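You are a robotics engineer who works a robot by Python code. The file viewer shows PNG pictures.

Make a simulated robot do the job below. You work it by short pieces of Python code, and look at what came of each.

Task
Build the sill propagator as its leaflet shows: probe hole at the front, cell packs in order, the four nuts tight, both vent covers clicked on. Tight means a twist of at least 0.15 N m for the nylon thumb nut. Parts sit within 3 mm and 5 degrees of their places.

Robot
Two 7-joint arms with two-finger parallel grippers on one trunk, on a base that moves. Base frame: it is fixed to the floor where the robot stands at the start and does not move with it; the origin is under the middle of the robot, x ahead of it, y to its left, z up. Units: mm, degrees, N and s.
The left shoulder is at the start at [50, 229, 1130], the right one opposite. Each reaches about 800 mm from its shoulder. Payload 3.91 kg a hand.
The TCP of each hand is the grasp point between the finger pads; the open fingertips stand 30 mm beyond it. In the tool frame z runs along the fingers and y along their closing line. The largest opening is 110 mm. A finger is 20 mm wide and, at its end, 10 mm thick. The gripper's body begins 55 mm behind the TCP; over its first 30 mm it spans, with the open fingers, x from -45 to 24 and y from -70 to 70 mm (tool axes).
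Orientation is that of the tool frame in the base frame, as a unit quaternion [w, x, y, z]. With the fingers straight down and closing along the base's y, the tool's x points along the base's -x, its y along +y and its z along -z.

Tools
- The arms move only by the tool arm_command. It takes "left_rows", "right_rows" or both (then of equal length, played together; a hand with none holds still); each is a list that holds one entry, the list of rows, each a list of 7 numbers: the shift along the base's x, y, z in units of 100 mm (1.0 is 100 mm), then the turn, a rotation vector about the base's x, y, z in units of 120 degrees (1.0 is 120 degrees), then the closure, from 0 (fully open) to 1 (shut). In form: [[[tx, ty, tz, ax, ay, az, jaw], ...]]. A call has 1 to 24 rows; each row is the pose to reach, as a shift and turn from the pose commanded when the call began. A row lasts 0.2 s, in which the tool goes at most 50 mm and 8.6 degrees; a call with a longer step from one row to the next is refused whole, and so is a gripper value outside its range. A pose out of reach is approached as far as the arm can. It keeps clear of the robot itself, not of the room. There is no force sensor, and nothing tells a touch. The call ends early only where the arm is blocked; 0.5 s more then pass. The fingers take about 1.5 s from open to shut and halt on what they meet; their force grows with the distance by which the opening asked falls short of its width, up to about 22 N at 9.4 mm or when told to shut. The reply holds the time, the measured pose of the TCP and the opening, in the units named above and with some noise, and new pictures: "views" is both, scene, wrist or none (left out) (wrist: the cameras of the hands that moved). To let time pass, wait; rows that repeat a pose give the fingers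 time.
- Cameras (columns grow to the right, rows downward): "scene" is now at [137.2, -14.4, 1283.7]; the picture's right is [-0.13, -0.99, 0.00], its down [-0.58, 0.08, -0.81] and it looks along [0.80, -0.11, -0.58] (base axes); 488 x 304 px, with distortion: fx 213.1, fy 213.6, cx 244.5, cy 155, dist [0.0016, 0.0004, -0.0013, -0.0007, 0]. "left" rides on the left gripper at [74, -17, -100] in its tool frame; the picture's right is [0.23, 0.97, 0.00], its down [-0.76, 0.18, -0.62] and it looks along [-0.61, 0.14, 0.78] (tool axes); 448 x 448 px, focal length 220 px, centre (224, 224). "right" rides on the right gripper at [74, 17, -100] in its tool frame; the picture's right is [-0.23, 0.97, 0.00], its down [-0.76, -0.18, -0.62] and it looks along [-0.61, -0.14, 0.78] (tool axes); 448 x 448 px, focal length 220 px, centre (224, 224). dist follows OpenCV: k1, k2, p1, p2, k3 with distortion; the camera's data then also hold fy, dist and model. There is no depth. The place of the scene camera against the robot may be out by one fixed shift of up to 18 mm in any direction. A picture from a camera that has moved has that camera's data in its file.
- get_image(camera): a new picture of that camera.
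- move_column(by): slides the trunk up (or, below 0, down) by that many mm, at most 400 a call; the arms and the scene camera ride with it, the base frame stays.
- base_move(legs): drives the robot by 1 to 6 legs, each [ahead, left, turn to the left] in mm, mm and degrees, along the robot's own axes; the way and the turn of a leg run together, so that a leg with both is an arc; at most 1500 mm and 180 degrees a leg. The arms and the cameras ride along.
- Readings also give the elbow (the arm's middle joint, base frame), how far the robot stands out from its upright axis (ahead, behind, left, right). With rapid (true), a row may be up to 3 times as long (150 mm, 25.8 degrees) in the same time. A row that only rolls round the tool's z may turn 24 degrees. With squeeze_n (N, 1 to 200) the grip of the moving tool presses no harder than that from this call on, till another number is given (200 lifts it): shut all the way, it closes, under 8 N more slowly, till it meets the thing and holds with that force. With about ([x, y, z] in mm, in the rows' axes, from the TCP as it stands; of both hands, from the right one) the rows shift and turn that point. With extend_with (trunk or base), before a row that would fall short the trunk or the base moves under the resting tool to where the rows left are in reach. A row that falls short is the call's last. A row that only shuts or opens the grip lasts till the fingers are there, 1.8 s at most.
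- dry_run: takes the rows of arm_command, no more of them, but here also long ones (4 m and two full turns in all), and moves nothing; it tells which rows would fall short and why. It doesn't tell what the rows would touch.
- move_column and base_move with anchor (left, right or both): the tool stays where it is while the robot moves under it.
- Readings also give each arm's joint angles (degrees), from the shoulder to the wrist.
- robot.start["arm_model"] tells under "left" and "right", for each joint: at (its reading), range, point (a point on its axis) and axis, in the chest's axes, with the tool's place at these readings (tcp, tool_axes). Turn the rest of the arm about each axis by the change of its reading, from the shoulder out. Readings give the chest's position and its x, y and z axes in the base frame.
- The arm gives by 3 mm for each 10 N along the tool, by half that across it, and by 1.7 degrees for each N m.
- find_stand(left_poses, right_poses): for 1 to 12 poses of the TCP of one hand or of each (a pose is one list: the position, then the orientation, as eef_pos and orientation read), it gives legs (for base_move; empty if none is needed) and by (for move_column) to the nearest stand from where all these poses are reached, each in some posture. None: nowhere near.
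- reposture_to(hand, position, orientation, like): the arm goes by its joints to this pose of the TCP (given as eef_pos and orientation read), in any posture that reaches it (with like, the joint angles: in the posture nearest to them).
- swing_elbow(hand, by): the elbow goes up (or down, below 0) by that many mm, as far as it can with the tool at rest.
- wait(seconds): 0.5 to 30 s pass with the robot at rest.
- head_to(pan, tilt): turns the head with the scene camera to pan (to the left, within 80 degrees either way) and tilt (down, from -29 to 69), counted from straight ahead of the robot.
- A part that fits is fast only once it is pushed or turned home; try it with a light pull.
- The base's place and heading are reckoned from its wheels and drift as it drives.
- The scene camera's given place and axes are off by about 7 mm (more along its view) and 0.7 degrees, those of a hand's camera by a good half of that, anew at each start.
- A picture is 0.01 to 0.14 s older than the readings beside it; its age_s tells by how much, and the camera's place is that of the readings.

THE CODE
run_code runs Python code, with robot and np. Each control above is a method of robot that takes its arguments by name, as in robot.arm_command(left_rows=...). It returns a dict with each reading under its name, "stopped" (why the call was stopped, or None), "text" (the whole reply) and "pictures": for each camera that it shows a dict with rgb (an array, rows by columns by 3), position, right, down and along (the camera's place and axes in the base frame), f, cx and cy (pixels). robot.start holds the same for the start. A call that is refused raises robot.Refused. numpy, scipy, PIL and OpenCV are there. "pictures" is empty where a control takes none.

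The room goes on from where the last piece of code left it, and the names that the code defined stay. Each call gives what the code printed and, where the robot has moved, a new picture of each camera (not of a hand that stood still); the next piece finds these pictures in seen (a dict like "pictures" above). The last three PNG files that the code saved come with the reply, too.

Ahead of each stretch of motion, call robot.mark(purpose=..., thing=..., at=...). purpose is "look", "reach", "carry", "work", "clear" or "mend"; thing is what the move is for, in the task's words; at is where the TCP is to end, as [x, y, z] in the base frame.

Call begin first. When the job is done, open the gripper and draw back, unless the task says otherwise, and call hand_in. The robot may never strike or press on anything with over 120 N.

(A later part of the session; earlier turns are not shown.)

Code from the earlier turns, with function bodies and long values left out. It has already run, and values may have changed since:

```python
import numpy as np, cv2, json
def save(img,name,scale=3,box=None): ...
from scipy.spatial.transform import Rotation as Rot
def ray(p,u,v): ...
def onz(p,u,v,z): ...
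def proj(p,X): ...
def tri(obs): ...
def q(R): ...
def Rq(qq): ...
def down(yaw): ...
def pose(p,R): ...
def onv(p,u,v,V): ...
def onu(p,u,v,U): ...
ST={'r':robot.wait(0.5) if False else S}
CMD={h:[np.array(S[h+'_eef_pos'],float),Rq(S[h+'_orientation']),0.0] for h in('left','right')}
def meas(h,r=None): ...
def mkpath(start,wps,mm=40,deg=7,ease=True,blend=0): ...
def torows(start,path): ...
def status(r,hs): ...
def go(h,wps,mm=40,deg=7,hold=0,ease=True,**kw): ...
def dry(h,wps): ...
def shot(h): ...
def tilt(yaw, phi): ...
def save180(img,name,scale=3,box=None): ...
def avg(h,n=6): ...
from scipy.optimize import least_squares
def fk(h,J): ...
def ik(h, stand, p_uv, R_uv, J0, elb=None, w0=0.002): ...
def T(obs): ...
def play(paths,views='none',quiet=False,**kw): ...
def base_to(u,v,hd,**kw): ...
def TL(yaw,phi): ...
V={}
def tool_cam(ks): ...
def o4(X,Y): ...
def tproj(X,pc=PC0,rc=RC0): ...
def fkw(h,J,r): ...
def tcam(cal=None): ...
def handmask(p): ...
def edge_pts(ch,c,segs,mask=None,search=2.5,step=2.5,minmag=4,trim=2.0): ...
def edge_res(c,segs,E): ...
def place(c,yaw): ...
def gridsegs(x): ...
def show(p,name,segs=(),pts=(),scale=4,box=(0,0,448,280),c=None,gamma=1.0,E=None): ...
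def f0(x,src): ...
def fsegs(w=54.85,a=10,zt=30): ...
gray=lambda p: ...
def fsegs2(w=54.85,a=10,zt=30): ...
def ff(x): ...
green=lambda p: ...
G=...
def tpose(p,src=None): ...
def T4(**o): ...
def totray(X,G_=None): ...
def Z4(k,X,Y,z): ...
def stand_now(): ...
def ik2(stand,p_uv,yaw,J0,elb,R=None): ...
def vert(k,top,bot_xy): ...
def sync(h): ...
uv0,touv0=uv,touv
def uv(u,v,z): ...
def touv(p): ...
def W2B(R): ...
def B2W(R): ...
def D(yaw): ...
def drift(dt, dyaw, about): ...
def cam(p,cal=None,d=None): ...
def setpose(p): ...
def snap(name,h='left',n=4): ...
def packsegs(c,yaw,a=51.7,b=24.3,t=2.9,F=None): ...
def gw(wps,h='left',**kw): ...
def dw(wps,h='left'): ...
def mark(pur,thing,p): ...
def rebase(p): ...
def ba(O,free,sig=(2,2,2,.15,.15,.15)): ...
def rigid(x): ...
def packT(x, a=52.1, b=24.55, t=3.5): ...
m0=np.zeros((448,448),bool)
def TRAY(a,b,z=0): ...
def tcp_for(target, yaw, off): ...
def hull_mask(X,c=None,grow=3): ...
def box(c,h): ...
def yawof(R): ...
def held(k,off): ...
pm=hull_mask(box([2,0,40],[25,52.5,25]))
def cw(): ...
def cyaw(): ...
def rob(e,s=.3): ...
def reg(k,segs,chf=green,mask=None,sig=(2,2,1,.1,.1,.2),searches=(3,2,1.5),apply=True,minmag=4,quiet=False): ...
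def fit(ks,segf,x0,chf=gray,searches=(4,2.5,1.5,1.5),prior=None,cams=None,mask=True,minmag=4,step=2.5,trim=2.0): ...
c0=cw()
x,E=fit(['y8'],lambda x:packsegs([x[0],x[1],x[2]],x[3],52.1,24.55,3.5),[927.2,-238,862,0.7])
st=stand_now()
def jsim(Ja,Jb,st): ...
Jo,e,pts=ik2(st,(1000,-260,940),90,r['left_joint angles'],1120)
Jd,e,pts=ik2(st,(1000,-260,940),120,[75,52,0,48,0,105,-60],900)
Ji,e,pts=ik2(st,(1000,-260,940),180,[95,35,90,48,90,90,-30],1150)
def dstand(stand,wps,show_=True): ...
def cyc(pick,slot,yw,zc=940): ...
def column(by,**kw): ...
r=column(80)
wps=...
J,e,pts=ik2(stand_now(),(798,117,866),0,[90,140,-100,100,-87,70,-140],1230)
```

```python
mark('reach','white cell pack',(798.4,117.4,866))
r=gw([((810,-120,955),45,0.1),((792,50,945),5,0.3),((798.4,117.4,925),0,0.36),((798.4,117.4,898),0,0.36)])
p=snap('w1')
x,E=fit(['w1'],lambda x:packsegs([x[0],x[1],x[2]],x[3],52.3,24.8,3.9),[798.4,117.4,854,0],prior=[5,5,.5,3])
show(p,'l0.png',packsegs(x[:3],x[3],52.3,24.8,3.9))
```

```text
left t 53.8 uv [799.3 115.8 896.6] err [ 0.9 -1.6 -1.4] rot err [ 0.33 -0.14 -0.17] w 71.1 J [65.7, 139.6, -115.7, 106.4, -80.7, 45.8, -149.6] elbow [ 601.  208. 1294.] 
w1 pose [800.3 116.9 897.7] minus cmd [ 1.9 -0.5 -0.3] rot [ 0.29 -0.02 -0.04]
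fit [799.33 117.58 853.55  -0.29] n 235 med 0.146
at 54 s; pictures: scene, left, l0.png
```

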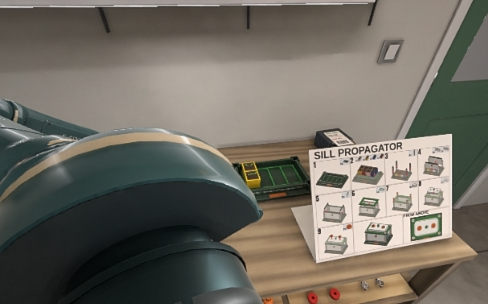

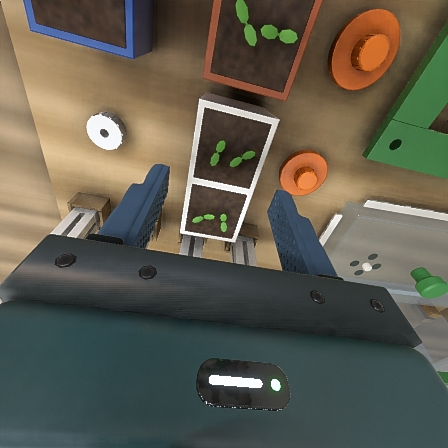

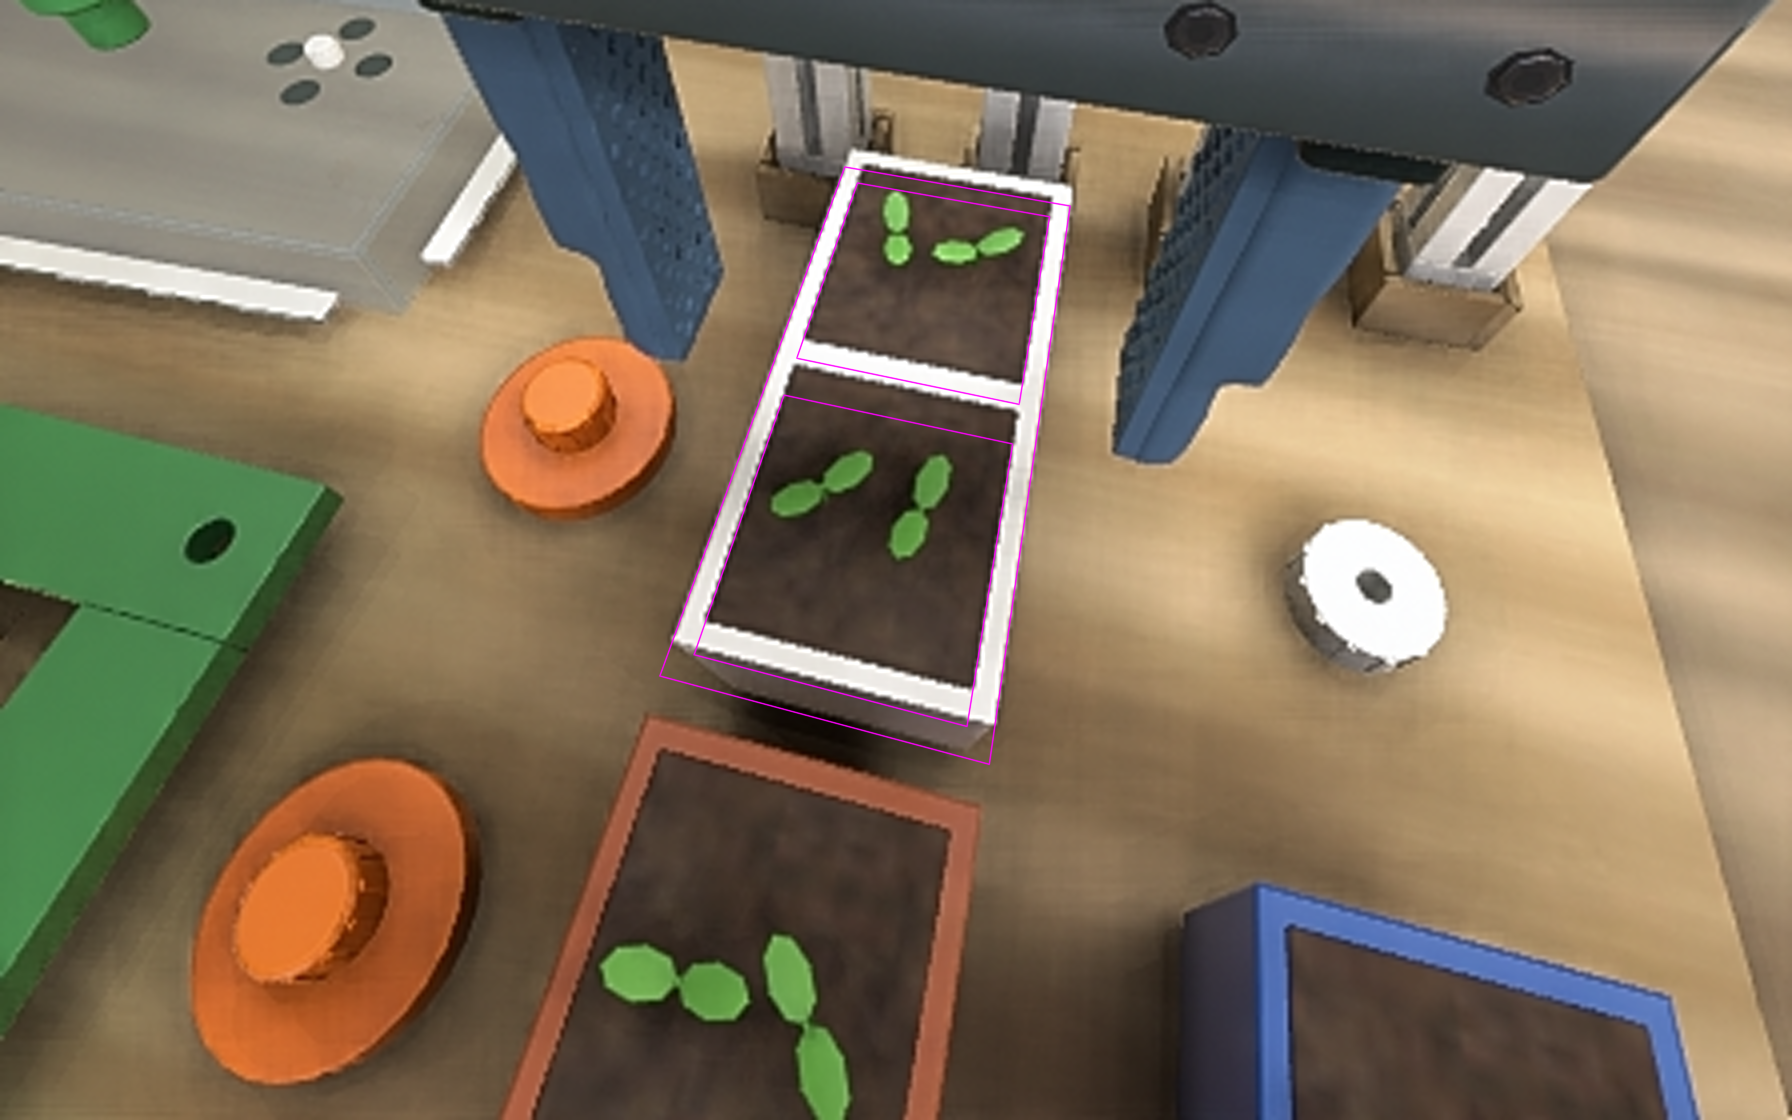

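```python
print([Z4('w1',*xy,854) for xy in[(673,641),(994,722),(850,151),(1072,188),(647,715),(980,808),(1258,884),(1670,998)]])
O=dict(w_fr=dict(p1=(1097,657),y1=(869,132),w1=(994,722)),w_fl=dict(p1=(1296,706),y1=(983,149),w1=(673,641)),b_br=dict(p1=(794,541),y1=(696,85),w1=(1670,998)),b_bl=dict(p1=(965,581),y1=(797,99),w1=(1258,884)),
  b_bbl=dict(p1=(951,615),y1=(801,165),w1=(1184,915)),w_bl=dict(y3=(259,260),y4=(156,187),w1=(850,151),y1=(930,358)),t_bl=dict(p1=(1292,660),w1=(647,715),y1=(985,138)),t_br=dict(p1=(1100,615),w1=(980,808),y1=(877,116)),
  nut=dict(p1=(792,808),y1=(691,237),w1=(1374,586)),cov1=dict(p1=(1428,606),y1=(1097,145),w1=(293,908)),cov2=dict(p1=(1482,997),y1=(1077,294),w1=(561,396)),hole=dict(p1=(1668,832),y1=(1206,233),w1=(209,540)),
  peg=dict(y1=(1373,518),w1=(324,48)),fcorner=dict(p1=(1617,885),y1=(1170,260),w1=(326,484)),
  glass=dict(y1=(881,711),y3=(692,607),y4=(657,587)),s2a=dict(y1=(762,897),y3=(851,734),y4=(814,731)))
X,dd=ba(O,['p1','y1','y3','y4','w1'])
for n in X: print(n,X[n])
```

```text
[array([752.1, 142.4, 854. ]), array([752.2,  93.2, 854. ]), array([856.3, 142.1, 854. ]), array([856.2,  92.7, 854. ]), array([741.9, 142.4, 854. ]), array([741.5,  93.5, 854. ]), array([741.4,  56.7, 854. ]), array([741.1,   7.8, 854. ])]
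rms 0.22
Traceback (most recent call last):
  File "code43", line 8, in <module>
    X,dd=ba(O,['p1','y1','y3','y4','w1'])
         ~~^^^^^^^^^^^^^^^^^^^^^^^^^^^^^^
  File "code35", line 13, in ba
    for i,k in enumerate(free): print(k,'d',s.x[6*i:6*i+6].round(2),'pose',(V[k]['P']+s.x[6*i:6*i+3]).round(1),'cmd',V[k]['cw'].round(1))
                                                                                                                     ~~~~^^^^^^
KeyError: 'cw'
at 54 s; pictures: none, as the robot has not moved
```

```python
for k,p in V.items():
    if 'cw' not in p: p['cw']=touv0(p['cmd'][0])
X,dd=ba(O,['p1','y1','y3','y4','w1'],sig=(2,2,2,.3,.3,.3))
for n in X: print(n,X[n])
print(ST['r']['text'])
pf,Rf=fkw('left',V['w1']['J'],ST['r']); print(touv(pf))
```

```text
rms 0.21
p1 d [ 1.17  1.56 -0.54  0.13 -0.01 -0.13] pose [738.9  40.4 999.9] cmd [ 740.   40. 1000.]
y1 d [ 0.65 -0.39 -0.93 -0.07  0.2  -0.03] pose [ 934.3  149.8 1028. ] cmd [ 935.  150. 1030.]
y3 d [-0.29 -0.66  0.91  0.06 -0.09  0.08] pose [978.1 192.4 900.5] cmd [977.3 194.5 900. ]
y4 d [ 0.44 -0.81  0.83  0.04  0.05  0.18] pose [976.6 196.  872.9] cmd [977.6 195.1 872. ]
w1 d [-2.57  0.47 -0.25 -0.19 -0.13  0.05] pose [797.7 117.4 897.5] cmd [798.4 117.4 898. ]
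w_fr [749.3  93.7 856. ]
w_fl [749.2 142.3 855.8]
b_br [738.4   9.9 856.6]
b_bl [738.6  58.  857.2]
b_bbl [736.2  55.7 811.6]
w_bl [852.3 142.  855.4]
t_bl [739.2 142.4 854.4]
t_br [738.8  93.9 855.5]
nut [795.3  23.2 819.8]
cov1 [705.5 192.9 826.2]
cov2 [794.7 191.9 827.5]
hole [750.9 242.5 829.1]
peg [870.2 294.2 841.1]
fcorner [765.6 228.2 827.7]
glass [955.8 147.7 808.6]
s2a [1009.3  138.6  913.2]
t: 53.8
left_eef_pos: [807.9, 2.0, 896.6]
left_orientation: [0.001, 0.072, 0.997, 0.003]
left_width: 71.1
left_joint angles: [65.7, 139.6, -115.7, 106.4, -80.7, 45.8, -149.6]
left_elbow: [624.1, 121.3, 1293.7]
right_eef_pos: [-27.9, -457.3, 1149.3]
right_orientation: [0.0, 0.795, 0.607, 0.0]
right_width: 109.8
right_joint angles: [-27.8, 104.7, 52.4, 131.4, -64.4, 98.4, -101.6]
right_elbow: [-284.2, -310.3, 1285.9]
left joints allow a turn about the tool's z of: [20.0, -360.0]
trunk travel left (down, up): [-428.0, 75.0]
robot x, y, heading: [218.0, -115.3, -79.8]
stands out: [344.0, 295.0, 653.0, 592.0]
chest position: [216.5, -113.9, 1210.2]
chest axes: [[0.1758, -0.9844, 0.0], [0.9844, 0.1758, -0.0001], [0.0001, 0.0, 1.0]]
head pan, tilt: [62.0, 35.9]
[800.03980377 115.55455474 897.55476105]
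at 54 s; pictures: none, as the robot has not moved
```

```python
x,E=fit(['w1'],lambda x:packsegs([x[0],x[1],x[2]],x[3],52.3,24.8,3.9),[804.2,117.5,854,0],prior=[5,5,.5,3])
c0=cw()+[4.5,0.6,0]
r=gw([([c0[0],c0[1],866],-0.2)],mm=15)
r=gw([(cw(),cyaw(),1.0)],ease=False)
p=snap('w2')
def packS(x,a=52.3,b=24.8,t=3.9):   # long side along tool x
    F=rigid(x); return packsegs(None,None,a,b,t,F=lambda p,q_,z:F(p,q_,-z))
xh,E=fit(['w2'],packS,[0,0,12,0,0,0],cams={'w2':tcam()},mask=m0,prior=[3,3,3,3,3,3])
show(p,'l0.png',packS(xh),c=tcam())
```

```text
fit [804.13 117.5  854.17  -0.3 ] n 300 med 0.172
left t 55.1 uv [802.4 116.4 865.7] err [-0.5 -1.6 -0.3] rot err [ 0.33 -0.14  0.15] w 71.1 J [68.6, 135.4, -121.4, 102.7, -81.8, 42.0, -149.0] elbow [ 620.  204. 1276.] 
left t 56.2 uv [803.6 115.3 864.5] err [ 0.7 -2.7 -1.5] rot err [ 0.22 -0.13  0.15] w 48.1 J [68.5, 135.3, -121.4, 102.7, -81.9, 41.9, -148.9] elbow [ 620.  204. 1276.] 
w2 pose [805.  116.5 866.1] minus cmd [ 2.1 -1.5  0.1] rot [ 0.18 -0.09  0.23]
fit [ 0.79  0.54 12.81 -0.6   1.76  0.22] n 355 med 0.257
at 56 s; pictures: scene, left, l0.png
```

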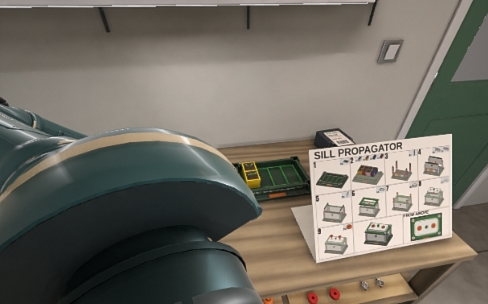

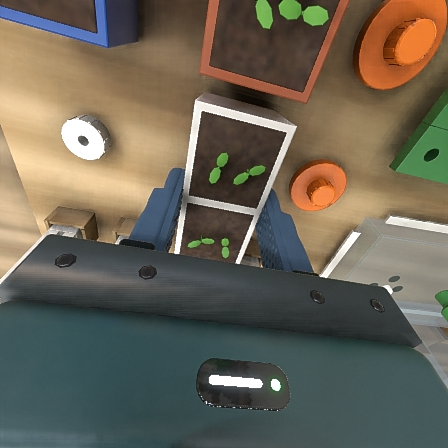

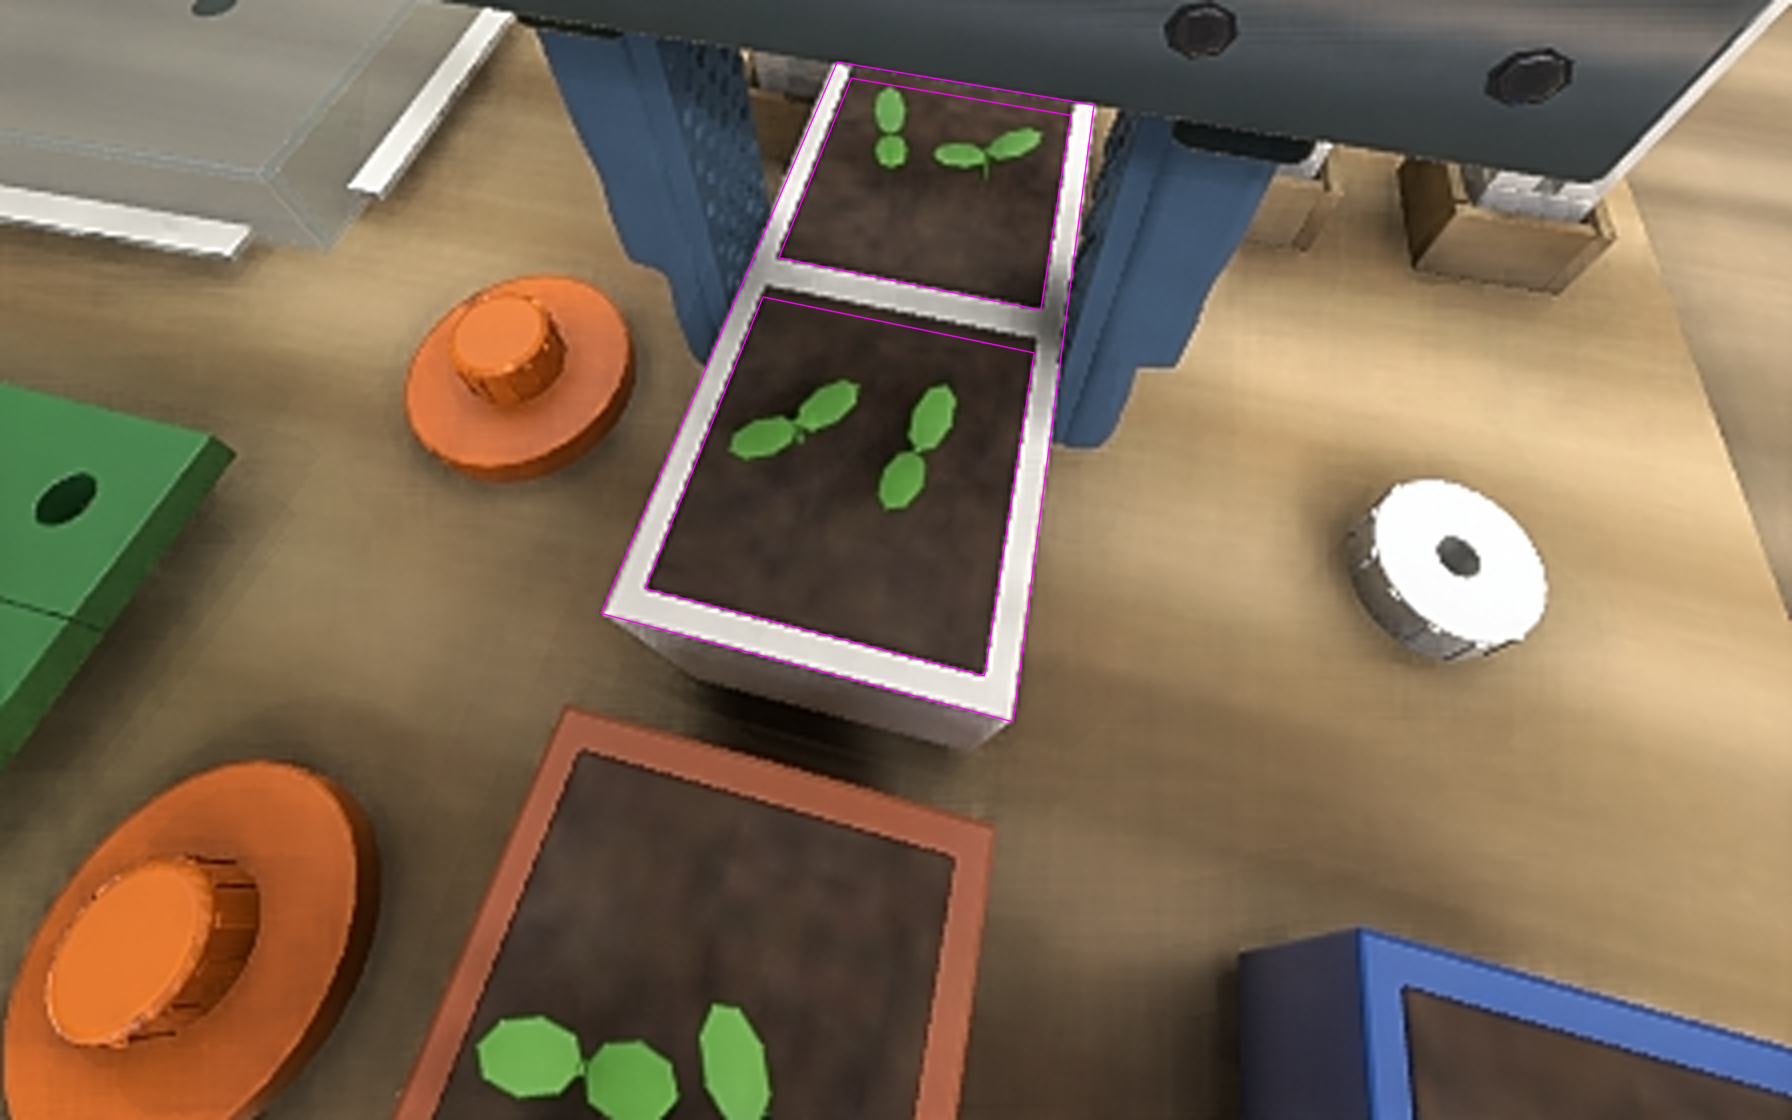

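```python
def packsegs(c,yaw,a=52.2,b=24.6,t=3.6,F=None,dv=2.4):
    F=F or place(c,yaw); S_=[]
    for s_ in(1,-1):
        S_.append((F(-a,s_*b,0),F(a,s_*b,0),F(0,0,0))); S_.append((F(s_*a,-b,0),F(s_*a,b,0),F(0,0,0)))
        for e in(1,-1):
            S_.append((F(e*4,s_*(b-t),0),F(e*(a-t),s_*(b-t),0),F(0,s_*b,0)))
        S_.append((F(s_*(a-t),-b+t,0),F(s_*(a-t),b-t,0),F(s_*a,0,0)))
        S_.append((F(s_*dv,-b+t,0),F(s_*dv,b-t,0),F(0,0,0)))
    return S_
mb=np.zeros((448,448),np.uint8); cv2.fillPoly(mb,[np.array([[0,222],[50,228],[448,285],[448,448],[0,448]])],1); mb=cv2.dilate(mb,np.ones((5,5),np.uint8))>0
xh,E=fit(['w2'],lambda x:packS(x,52.2,24.6,3.6),[0,0,12,0,0,0],cams={'w2':tcam()},mask=mb,prior=[3,3,3,.3,.3,3])
off=np.array([xh[0],xh[1]*0.5,xh[2]+46])
yw=G[3]
tg=tcp_for(TRAY(0,-0.5*52.4,829),yw,off)
mark('carry','white cell pack',tg-[0,0,12])
c0=cw()
r=gw([((c0[0],c0[1],925),0),((797,40,945),0),((805,-110,948),0),((tg[0],tg[1],942),yw),(tg+[0,0,14],yw)],mm=35)
if not r['bad']:
    r=gw([(tg,yw)],mm=7)
    p=snap('w3'); pmS=hull_mask(box([xh[0],0,xh[2]+23],[52.5,25,24]))
    reg('w3',gridsegs(G),mask=pmS|hull_mask(box(TRAY(0,78.6,840),[53,26,24]),cam(p)))
    xh,E=fit(['w3'],lambda x:packS(x,52.2,24.6,3.6),xh,cams={'w3':tcam()},mask=mb,prior=[3,3,3,1,1,3])
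    print(totray(held('w3',rigid(xh)(0,0,46))),yawof(p['Rw']))
    show(p,'l0.png',gridsegs(G))
```

```text
fit [ 0.71  0.46 11.27  0.23 -0.03  0.35] n 331 med 0.095
left t 60.4 uv [ 929.  -345.7  897.3] err [-0.3 -2.6 -3. ] rot err [ 0.09 -0.35  0.13] w 48.1 J [61.2, 64.5, -67.8, 54.1, -97.6, 79.6, -119.5] elbow [ 762.  -99. 1144.] 
left t 61.5 uv [ 929.7 -345.1  884.7] err [ 0.4 -2.  -1.6] rot err [ 0.09 -0.35  0.13] w 48.1 J [59.9, 63.6, -68.0, 52.8, -97.4, 77.9, -119.9] elbow [ 760. -105. 1141.] 
w3 pose [ 931.  -343.7  886.1] minus cmd [ 1.7 -0.7 -0.1] rot [ 0.03 -0.21  0.26]
reg w3 [-1.39  2.09  0.71  0.01  0.04  0.05] n 235 med 0.14 -> pose [ 929.7 -341.6  886.9] minus cmd [0.3 1.4 0.6]
fit [ 0.71  0.5  11.16  0.26  0.09  0.35] n 332 med 0.106
[  0.5 -24.7 829.7] 1.0493775140163875
at 62 s; pictures: scene, left, l0.png
```

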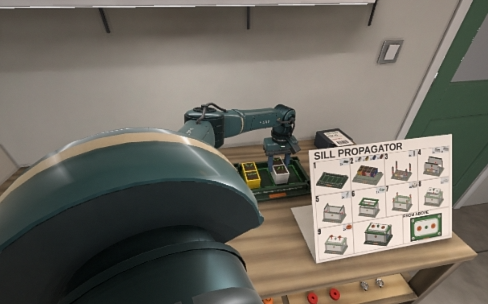

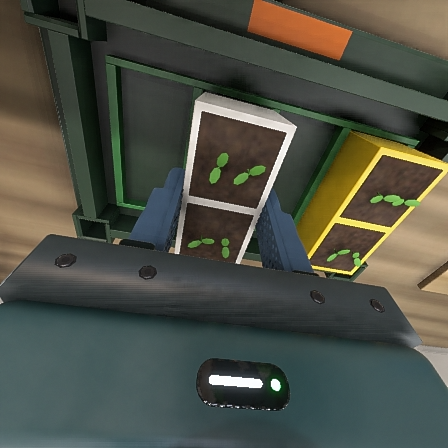

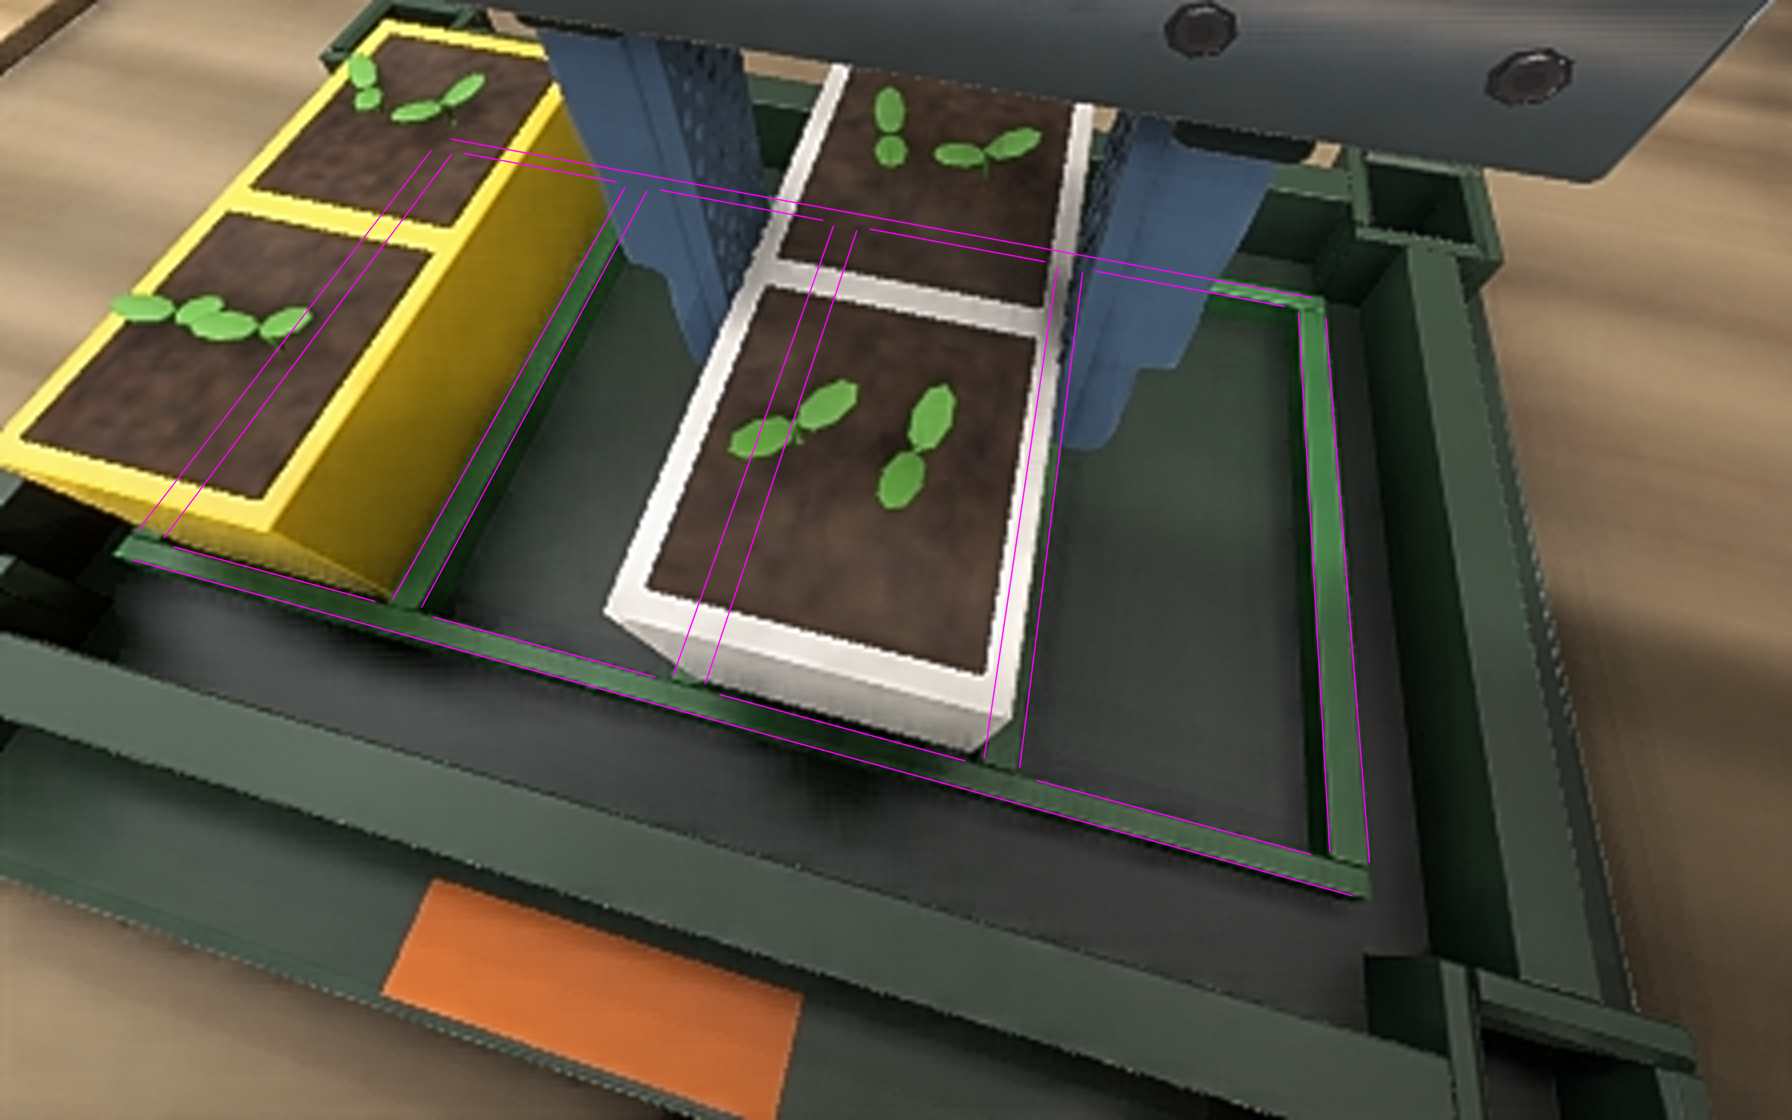

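```python
c0=cw()+[-0.5,-1.5,0]
r=gw([(c0+[0,0,-1.0],cyaw()),([c0[0],c0[1],872.8],cyaw())],mm=4)
p=snap('w4'); p['P']=p['P']+[-1.4,2.1,0.7]
reg('w4',gridsegs(G),mask=pmS|hull_mask(box(TRAY(0,78.6,840),[53,26,24]),cam(p)))
xh,E=fit(['w4'],lambda x:packS(x,52.2,24.6,3.6),xh,cams={'w4':tcam()},mask=mb,prior=[3,3,3,1,1,3])
print(totray(held('w4',xh[:3])),yawof(p['Rw']))
show(p,'l0.png')
```

```text
left t 62.9 uv [ 928.4 -347.5  872. ] err [-0.4 -2.9 -0.8] rot err [ 0.1  -0.24  0.13] w 48.1 J [59.0, 62.1, -68.1, 50.4, -97.3, 76.6, -120.9] elbow [ 760. -108. 1132.] 
w4 pose [ 930.1 -346.   872.9] minus cmd [ 1.3 -1.5  0.1] rot [ 0.1  -0.14  0.26]
reg w4 [0.97 0.89 1.37 0.   0.04 0.06] n 225 med 0.15 -> pose [ 929.6 -343.   874.9] minus cmd [0.8 1.5 2.1]
fit [ 0.71  0.49 11.16  0.25  0.06  0.35] n 332 med 0.101
[  0.4 -25.9 863.8] 1.0686072320435385
at 63 s; pictures: scene, left, l0.png
```

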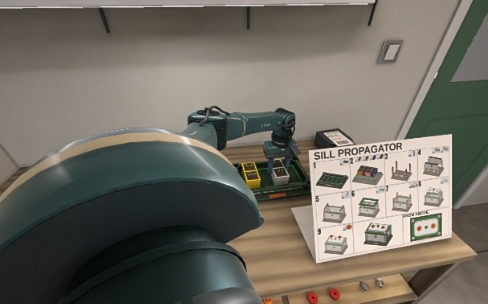

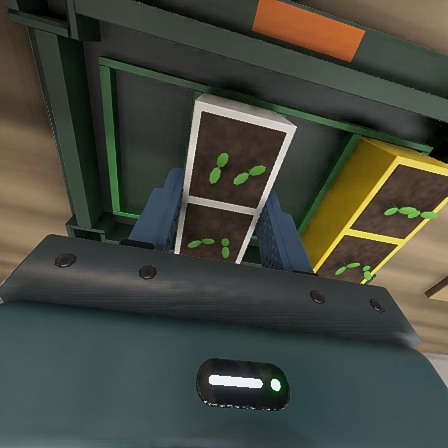

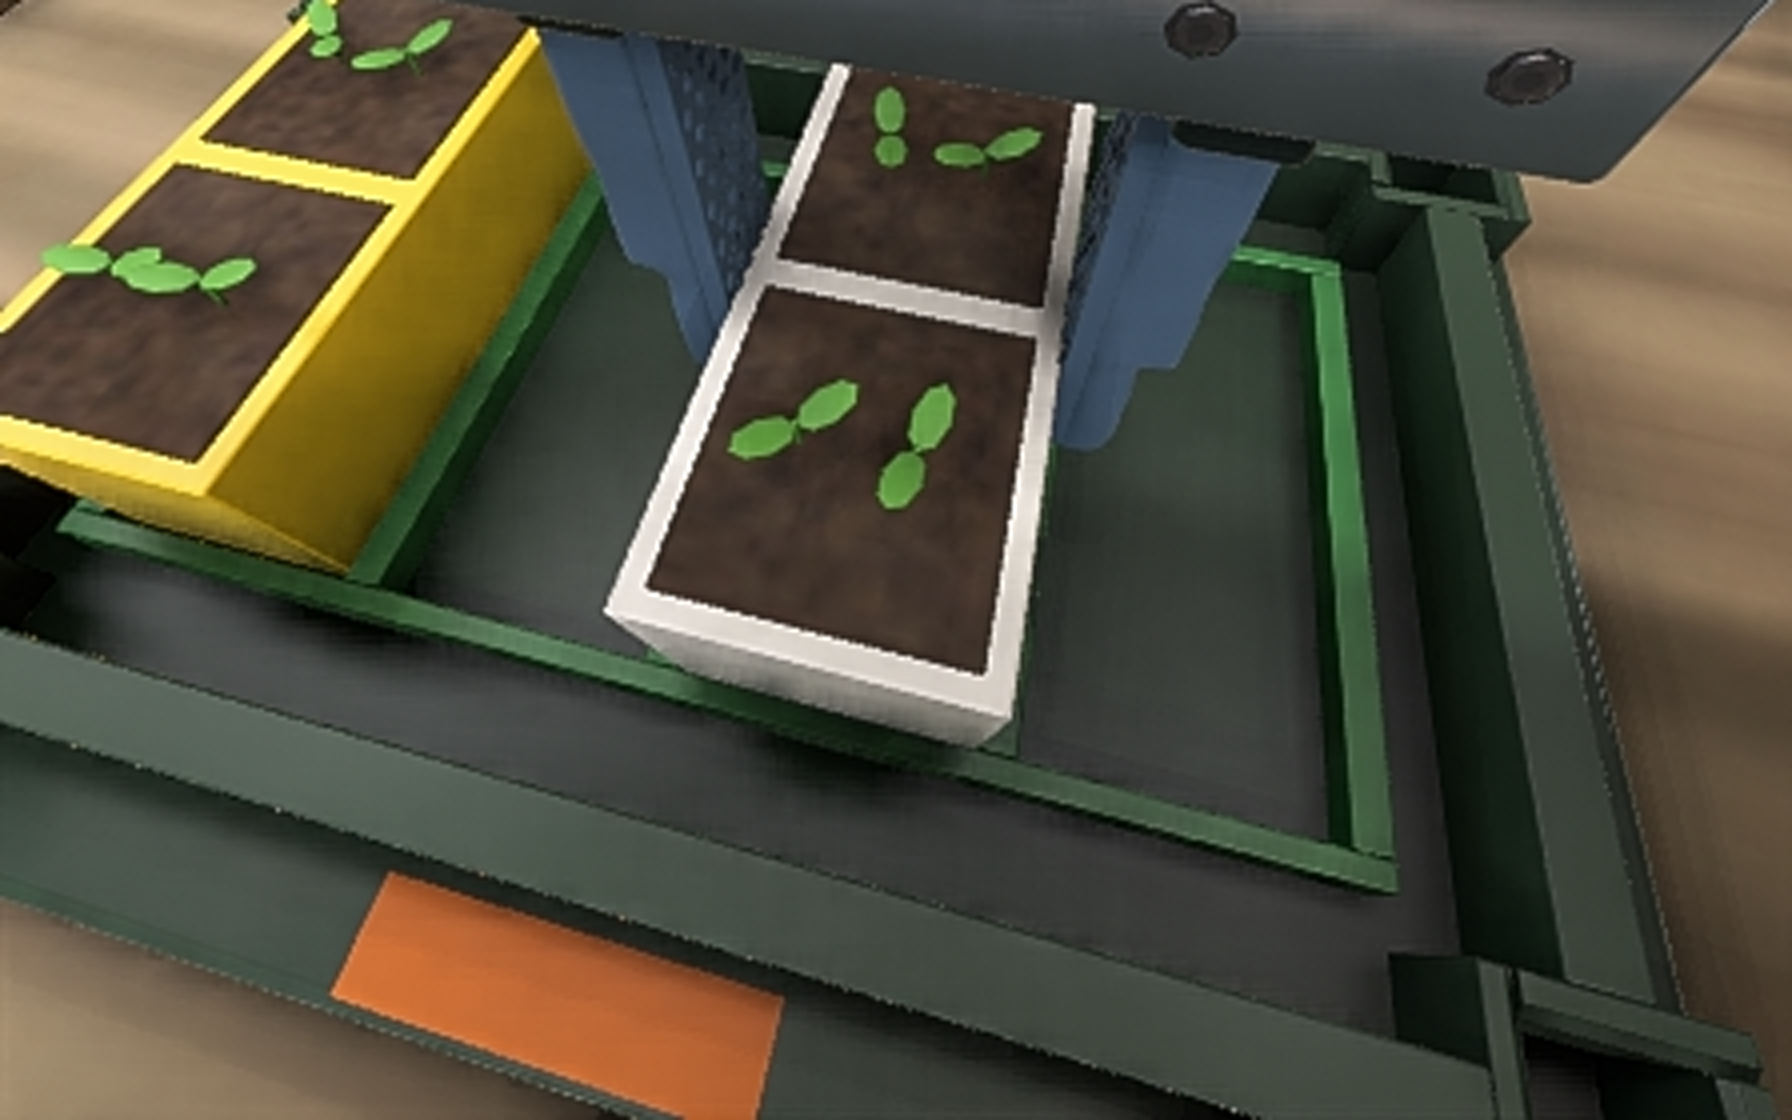

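```python
mark('clear','white cell pack',cw()+[0,0,50])
r=gw([(cw(),cyaw(),0.42)],ease=False,quiet=True)
c0=cw()
wps=[((c0[0],c0[1],925),cyaw(),0.3),((800,-130,935),55,0),((700,80,925),88,0),((688.5,118,908),90,0),((688.5,118,898),90,0)]
ok=dw(wps+[((688.5,118,868),90),((688.5,118,935),90),((800,-120,945),90),((928,-290,945),90),((928,-290,876),90)])
if ok:
    mark('reach','terracotta cell pack',(688.5,118,868))
    r=gw(wps)
    p=snap('c1')
    red=lambda p:p['rgb'][...,0].astype(float)-p['rgb'][...,1]*0.7
    x,E=fit(['c1'],lambda x:packsegs(x[:3],x[3]),[688.5,118,854,0],prior=[5,5,.5,3],chf=red,searches=(6,4,2.5,1.5))
    show(p,'l0.png',packsegs(x[:3],x[3]))
```

```text
every row is in reach
left t 67.6 uv [686.5 117.6 897.4] err [-2.  -0.4 -0.6] rot err [ 0.26  0.23 -0.09] w 110.4 J [35.9, 138.2, -122.9, 126.5, -82.8, 11.8, -50.1] elbow [ 625.  141. 1380.] 
c1 pose [688.5 120.  898. ] minus cmd [ 0.  2. -0.] rot [ 0.19  0.23 -0.17]
fit [687.12 120.03 854.73  -0.42] n 335 med 0.178
at 68 s; pictures: scene, left, l0.png
```

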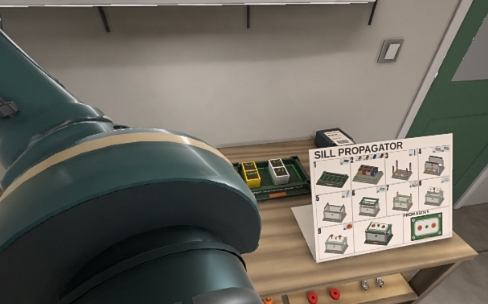

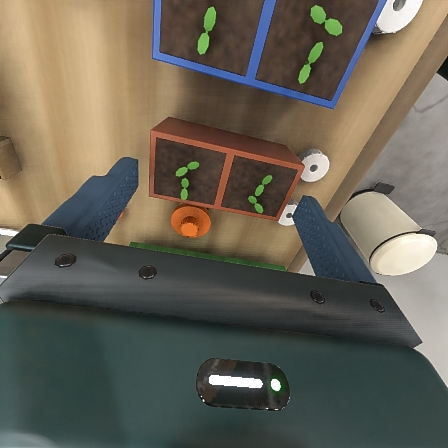

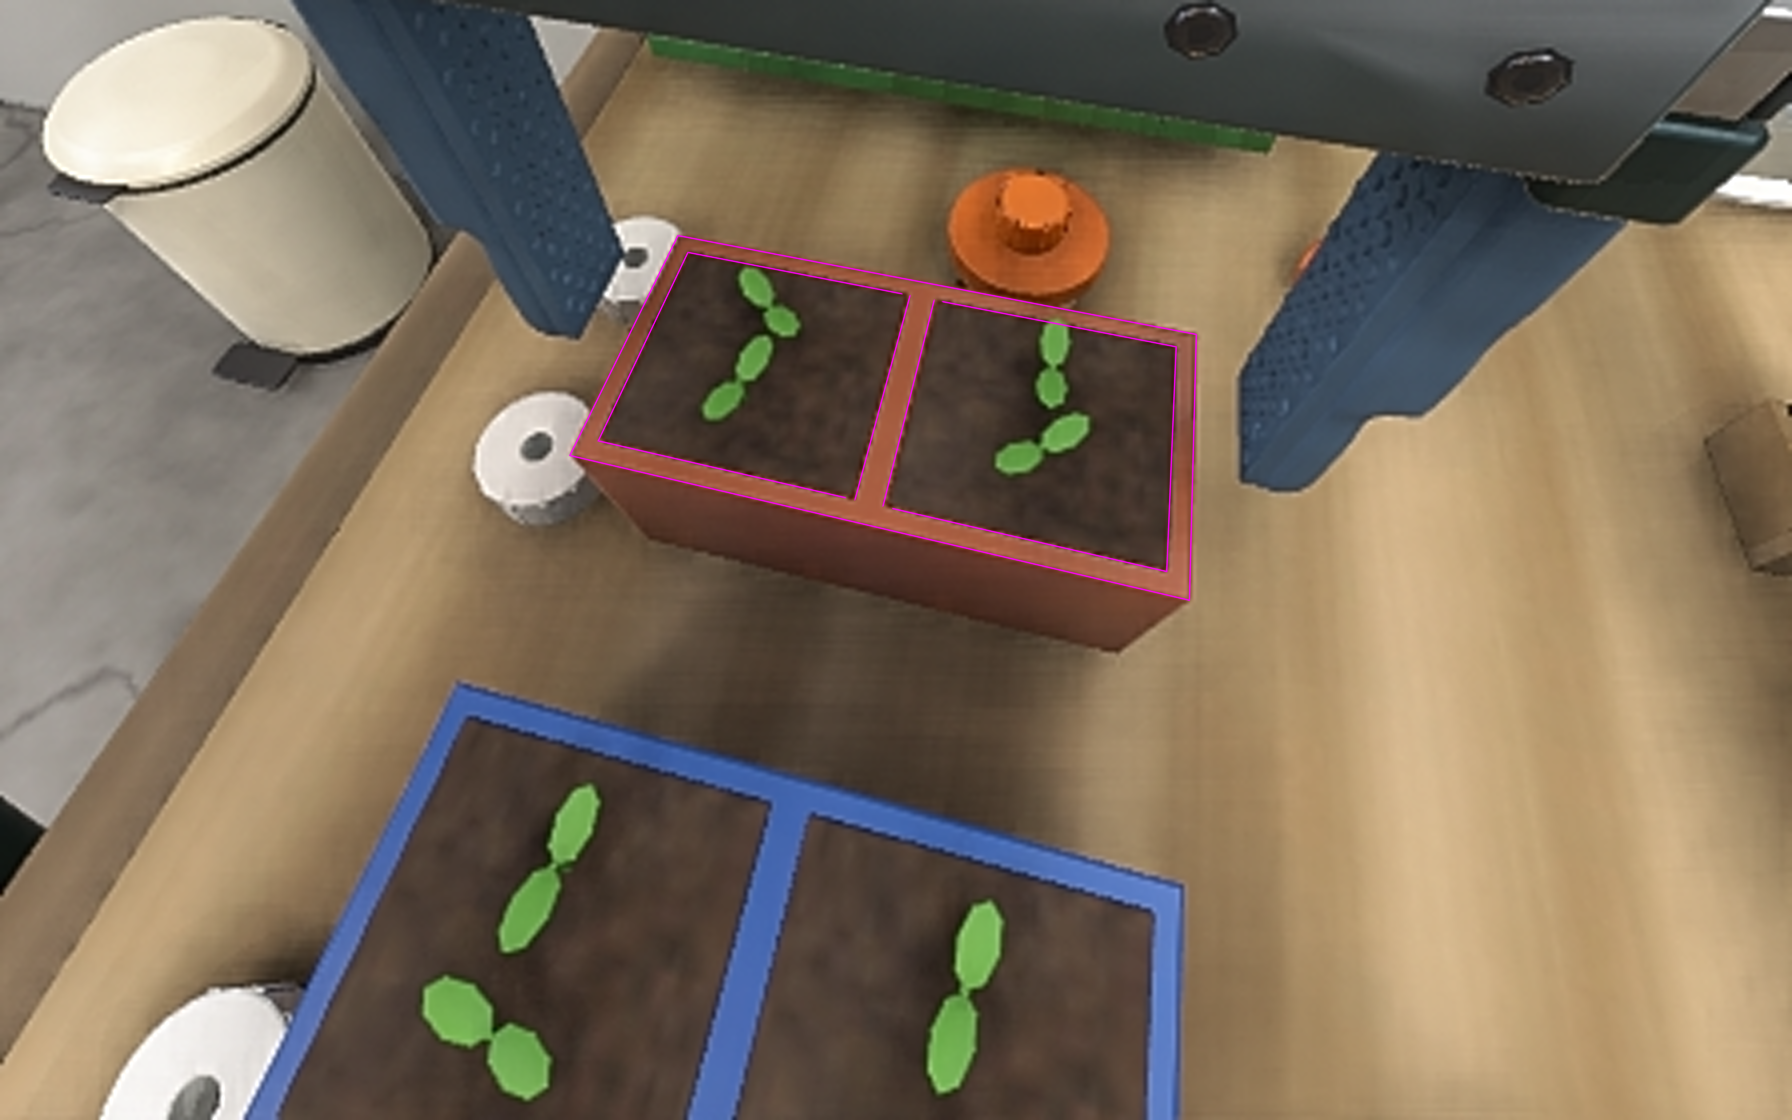

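```python
print('bin',Z4('c1',255,365,20),Z4('c1',330,352,0),Z4('c1',432,270,0),'pedal tri',T4(c1=(255,365),p1=(1248,195)))
print('nuts',Z4('c1',537,446,820),Z4('c1',634,257,820),Z4('c1',195,1100,820))
xb,E=fit(['c1'],lambda x:packsegs(x[:3],x[3]),[687,34,854.7,0],prior=[5,5,.3,3],chf=lambda p:p['rgb'][...,2].astype(float)-p['rgb'][...,0],searches=(8,4,2.5,1.5))
c0=cw()+np.r_[x[:2]-V['c1']['P'][:2],0]
r=gw([([c0[0],c0[1],891],89.8),([c0[0],c0[1],870],89.8)],mm=10)
if not r['bad']:
    r=gw([(cw(),cyaw(),1.0)],ease=False)
    p=snap('c2')
    packT=lambda x:packsegs(None,None,F=lambda p,q_,z:rigid(x)(q_,p,-z))
    xh,E=fit(['c2'],packT,[0,0.5,15.5,0,0,0],cams={'c2':tcam()},mask=mb,prior=[3,3,3,.3,.3,3],chf=red)
    show(p,'l0.png',packT(xh),c=tcam())
```

```text
bin [-209.3  407.2   20. ] [-145.4  452.8    0. ] [-86.7 600.2   0. ] pedal tri (array([-23.4, 334.1, 216.7]), [1.6, 1.6])
nuts [610.1 108.2 820. ] [610.2 160.1 820. ] [609.1   4.9 820. ]
fit [686.6   34.54 855.21  -0.41] n 326 med 0.127
left t 69.1 uv [686.4 115.8 869.4] err [-0.7 -2.3 -0.6] rot err [0.26 0.22 0.11] w 110.4 J [32.8, 129.4, -125.1, 124.0, -110.2, 4.6, -19.6] elbow [ 668.  125. 1355.] 
left t 70.0 uv [686.4 115.8 869.3] err [-0.7 -2.3 -0.7] rot err [0.26 0.22 0.02] w 103.0 J [32.8, 129.4, -125.1, 124.0, -110.1, 4.6, -19.7] elbow [ 666.  123. 1358.] 
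c2 pose [688.  117.5 869.3] minus cmd [ 0.9 -0.6 -0.7] rot [0.22 0.29 0.09]
fit [-0.95  0.42 13.91  0.15  0.13  0.19] n 353 med 0.146
at 70 s; pictures: scene, left, l0.png
```

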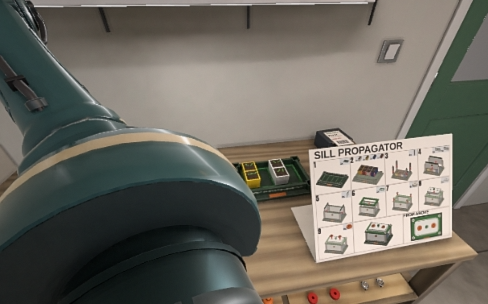

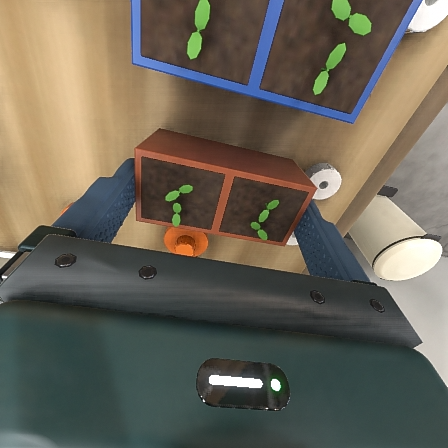

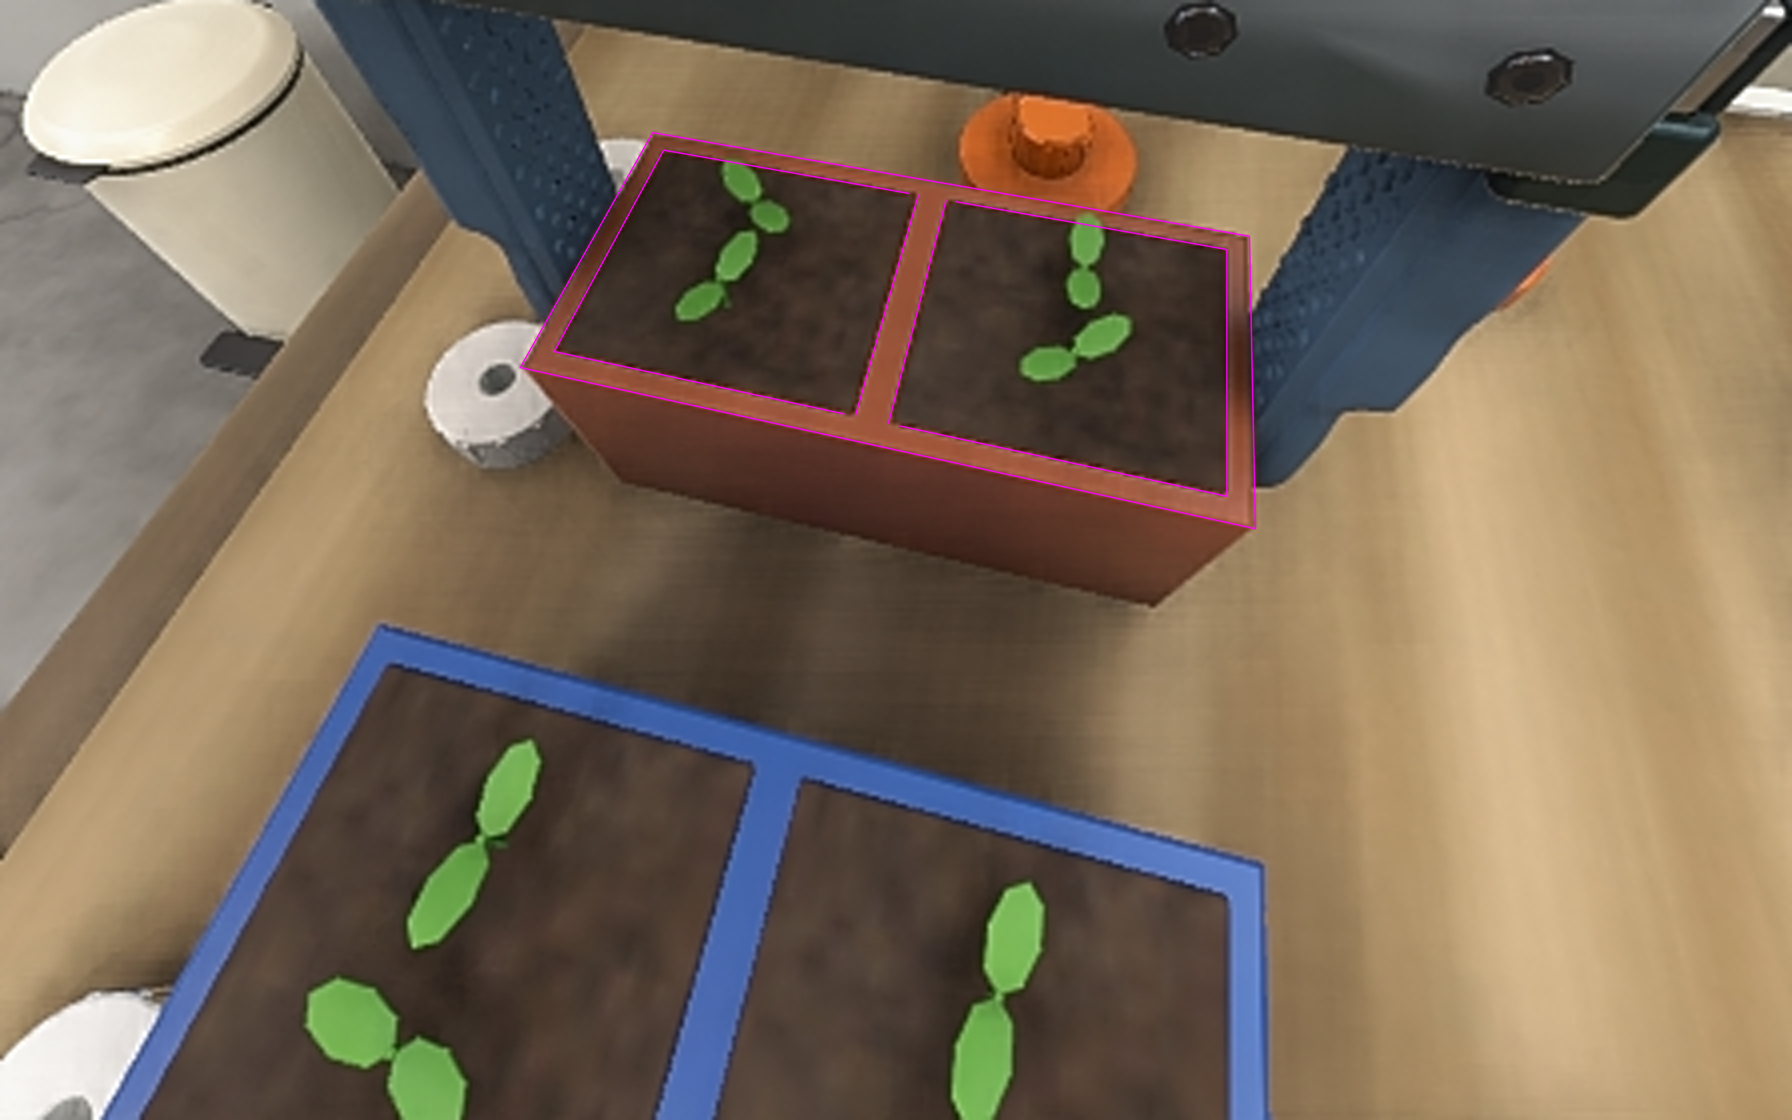

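```python
off=np.array([xh[0],xh[1],xh[2]+46]); yw=G[3]+90
tg=tcp_for(TRAY(0,0.5*52.4,830),yw,off)
mark('carry','terracotta cell pack',tg-[0,0,13])
c0=cw()
wps=[((c0[0],c0[1],932),90),((725,40,940),90),((810,-130,946),90),((tg[0]-8,tg[1]+8,948),yw),((tg[0],tg[1],932),yw)]
if dw(wps+[(tg,yw)]):
  r=gw(wps,mm=35)
  if not r['bad']:
    r=gw([(tg,yw)],mm=12)
    p=snap('c3'); pm=hull_mask(box([xh[0],0,xh[2]+23],[25,52.5,24]))
    mW=hull_mask(box(TRAY(0,-26,840),[53,26,24]),cam(p))
    reg('c3',gridsegs(G),mask=pm|mW|hull_mask(box(TRAY(0,78.6,840),[53,26,24]),cam(p)),searches=(4,2,1.5))
    xw,E=fit(['c3'],lambda x:packsegs(x[:3],x[3]),[*TRAY(0.4,-26,863),0.7],prior=[5,5,1,3],mask=pm|handmask(p)); print('white',totray(xw[:3]))
    xh,E=fit(['c3'],packT,xh,cams={'c3':tcam()},mask=mb,prior=[3,3,3,1,1,3],chf=red)
    print(totray(held('c3',rigid(xh)(0,0,46))),yawof(p['Rw']))
    show(p,'l0.png',gridsegs(G))
```

```text
every row is in reach
left t 74.1 uv [ 927.9 -293.7  931.9] err [-0.5 -2.3 -0.1] rot err [-0.22  0.42 -0.03] w 103.0 J [-62.3, 145.7, -30.1, 67.1, -162.4, -47.6, 107.4] elbow [ 707. -219. 1312.] 
STOPPED/SHORT t: 75.2
left_eef_pos: [875.8, -418.0, 899.3]
left_orientation: [-0.004, -0.66, 0.751, 0.001]
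left_width: 103.0
left_joint angles: [-66.8, 143.8, -26.5, 65.2, -163.0, -45.3, 107.8]
left_elbow: [679.7, -316.3, 1288.4]
left hand out of reach, approached as far as the arm can: row 4 (row 4: joint 1, 5 at its end (1 is at the shoulder); short by 9.0 mm and 0.0 degrees)
right_eef_pos: [-27.8, -457.5, 1149.3]
right_orientation: [-0.001, 0.795, 0.607, 0.0]
right_width: 109.8
right_joint angles: [-27.7, 104.7, 52.5, 131.3, -64.3, 98.5, -101.6]
right_elbow: [-282.9, -307.6, 1283.9]
left joints allow a turn about the tool's z of: [280.0, -60.0]
trunk travel left (down, up): [-428.0, 75.0]
robot x, y, heading: [218.0, -115.3, -79.8]
stands out: [519.0, 295.0, 665.0, 592.0]
chest position: [215.6, -113.9, 1209.0]
chest axes: [[0.1757, -0.9844, -0.0002], [0.9844, 0.1757, 0.0], [0.0001, -0.0002, 1.0]]
head pan, tilt: [62.0, 35.9]
left t 75.2 uv [ 925.7 -290.5  899.3] err [-2.7  0.9  9.4] rot err [-0.22  0.42 -0.03] w 103.0 J [-66.8, 143.8, -26.5, 65.2, -163.0, -45.3, 107.8] elbow [ 717. -217. 1288.] 
c3 pose [ 928.4 -290.9  901. ] minus cmd [ 1.6 -1.9  0.7] rot [-0.02  0.    0.06]
reg c3 [ 1.    0.61  0.51 -0.   -0.01 -0.18] n 114 med 0.08 -> pose [ 929.4 -290.3  901.5] minus cmd [ 2.6 -1.3  1.2]
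fit [ 927.95 -343.25  862.22    0.51] n 366 med 0.101
white [ -0.6 -26.6 862.2]
fit [-1.05  0.42 13.89  0.09  0.2   0.14] n 382 med 0.093
[  0.7  26.9 841.6] 90.59854750829417
at 75 s; pictures: scene, left, l0.png
```

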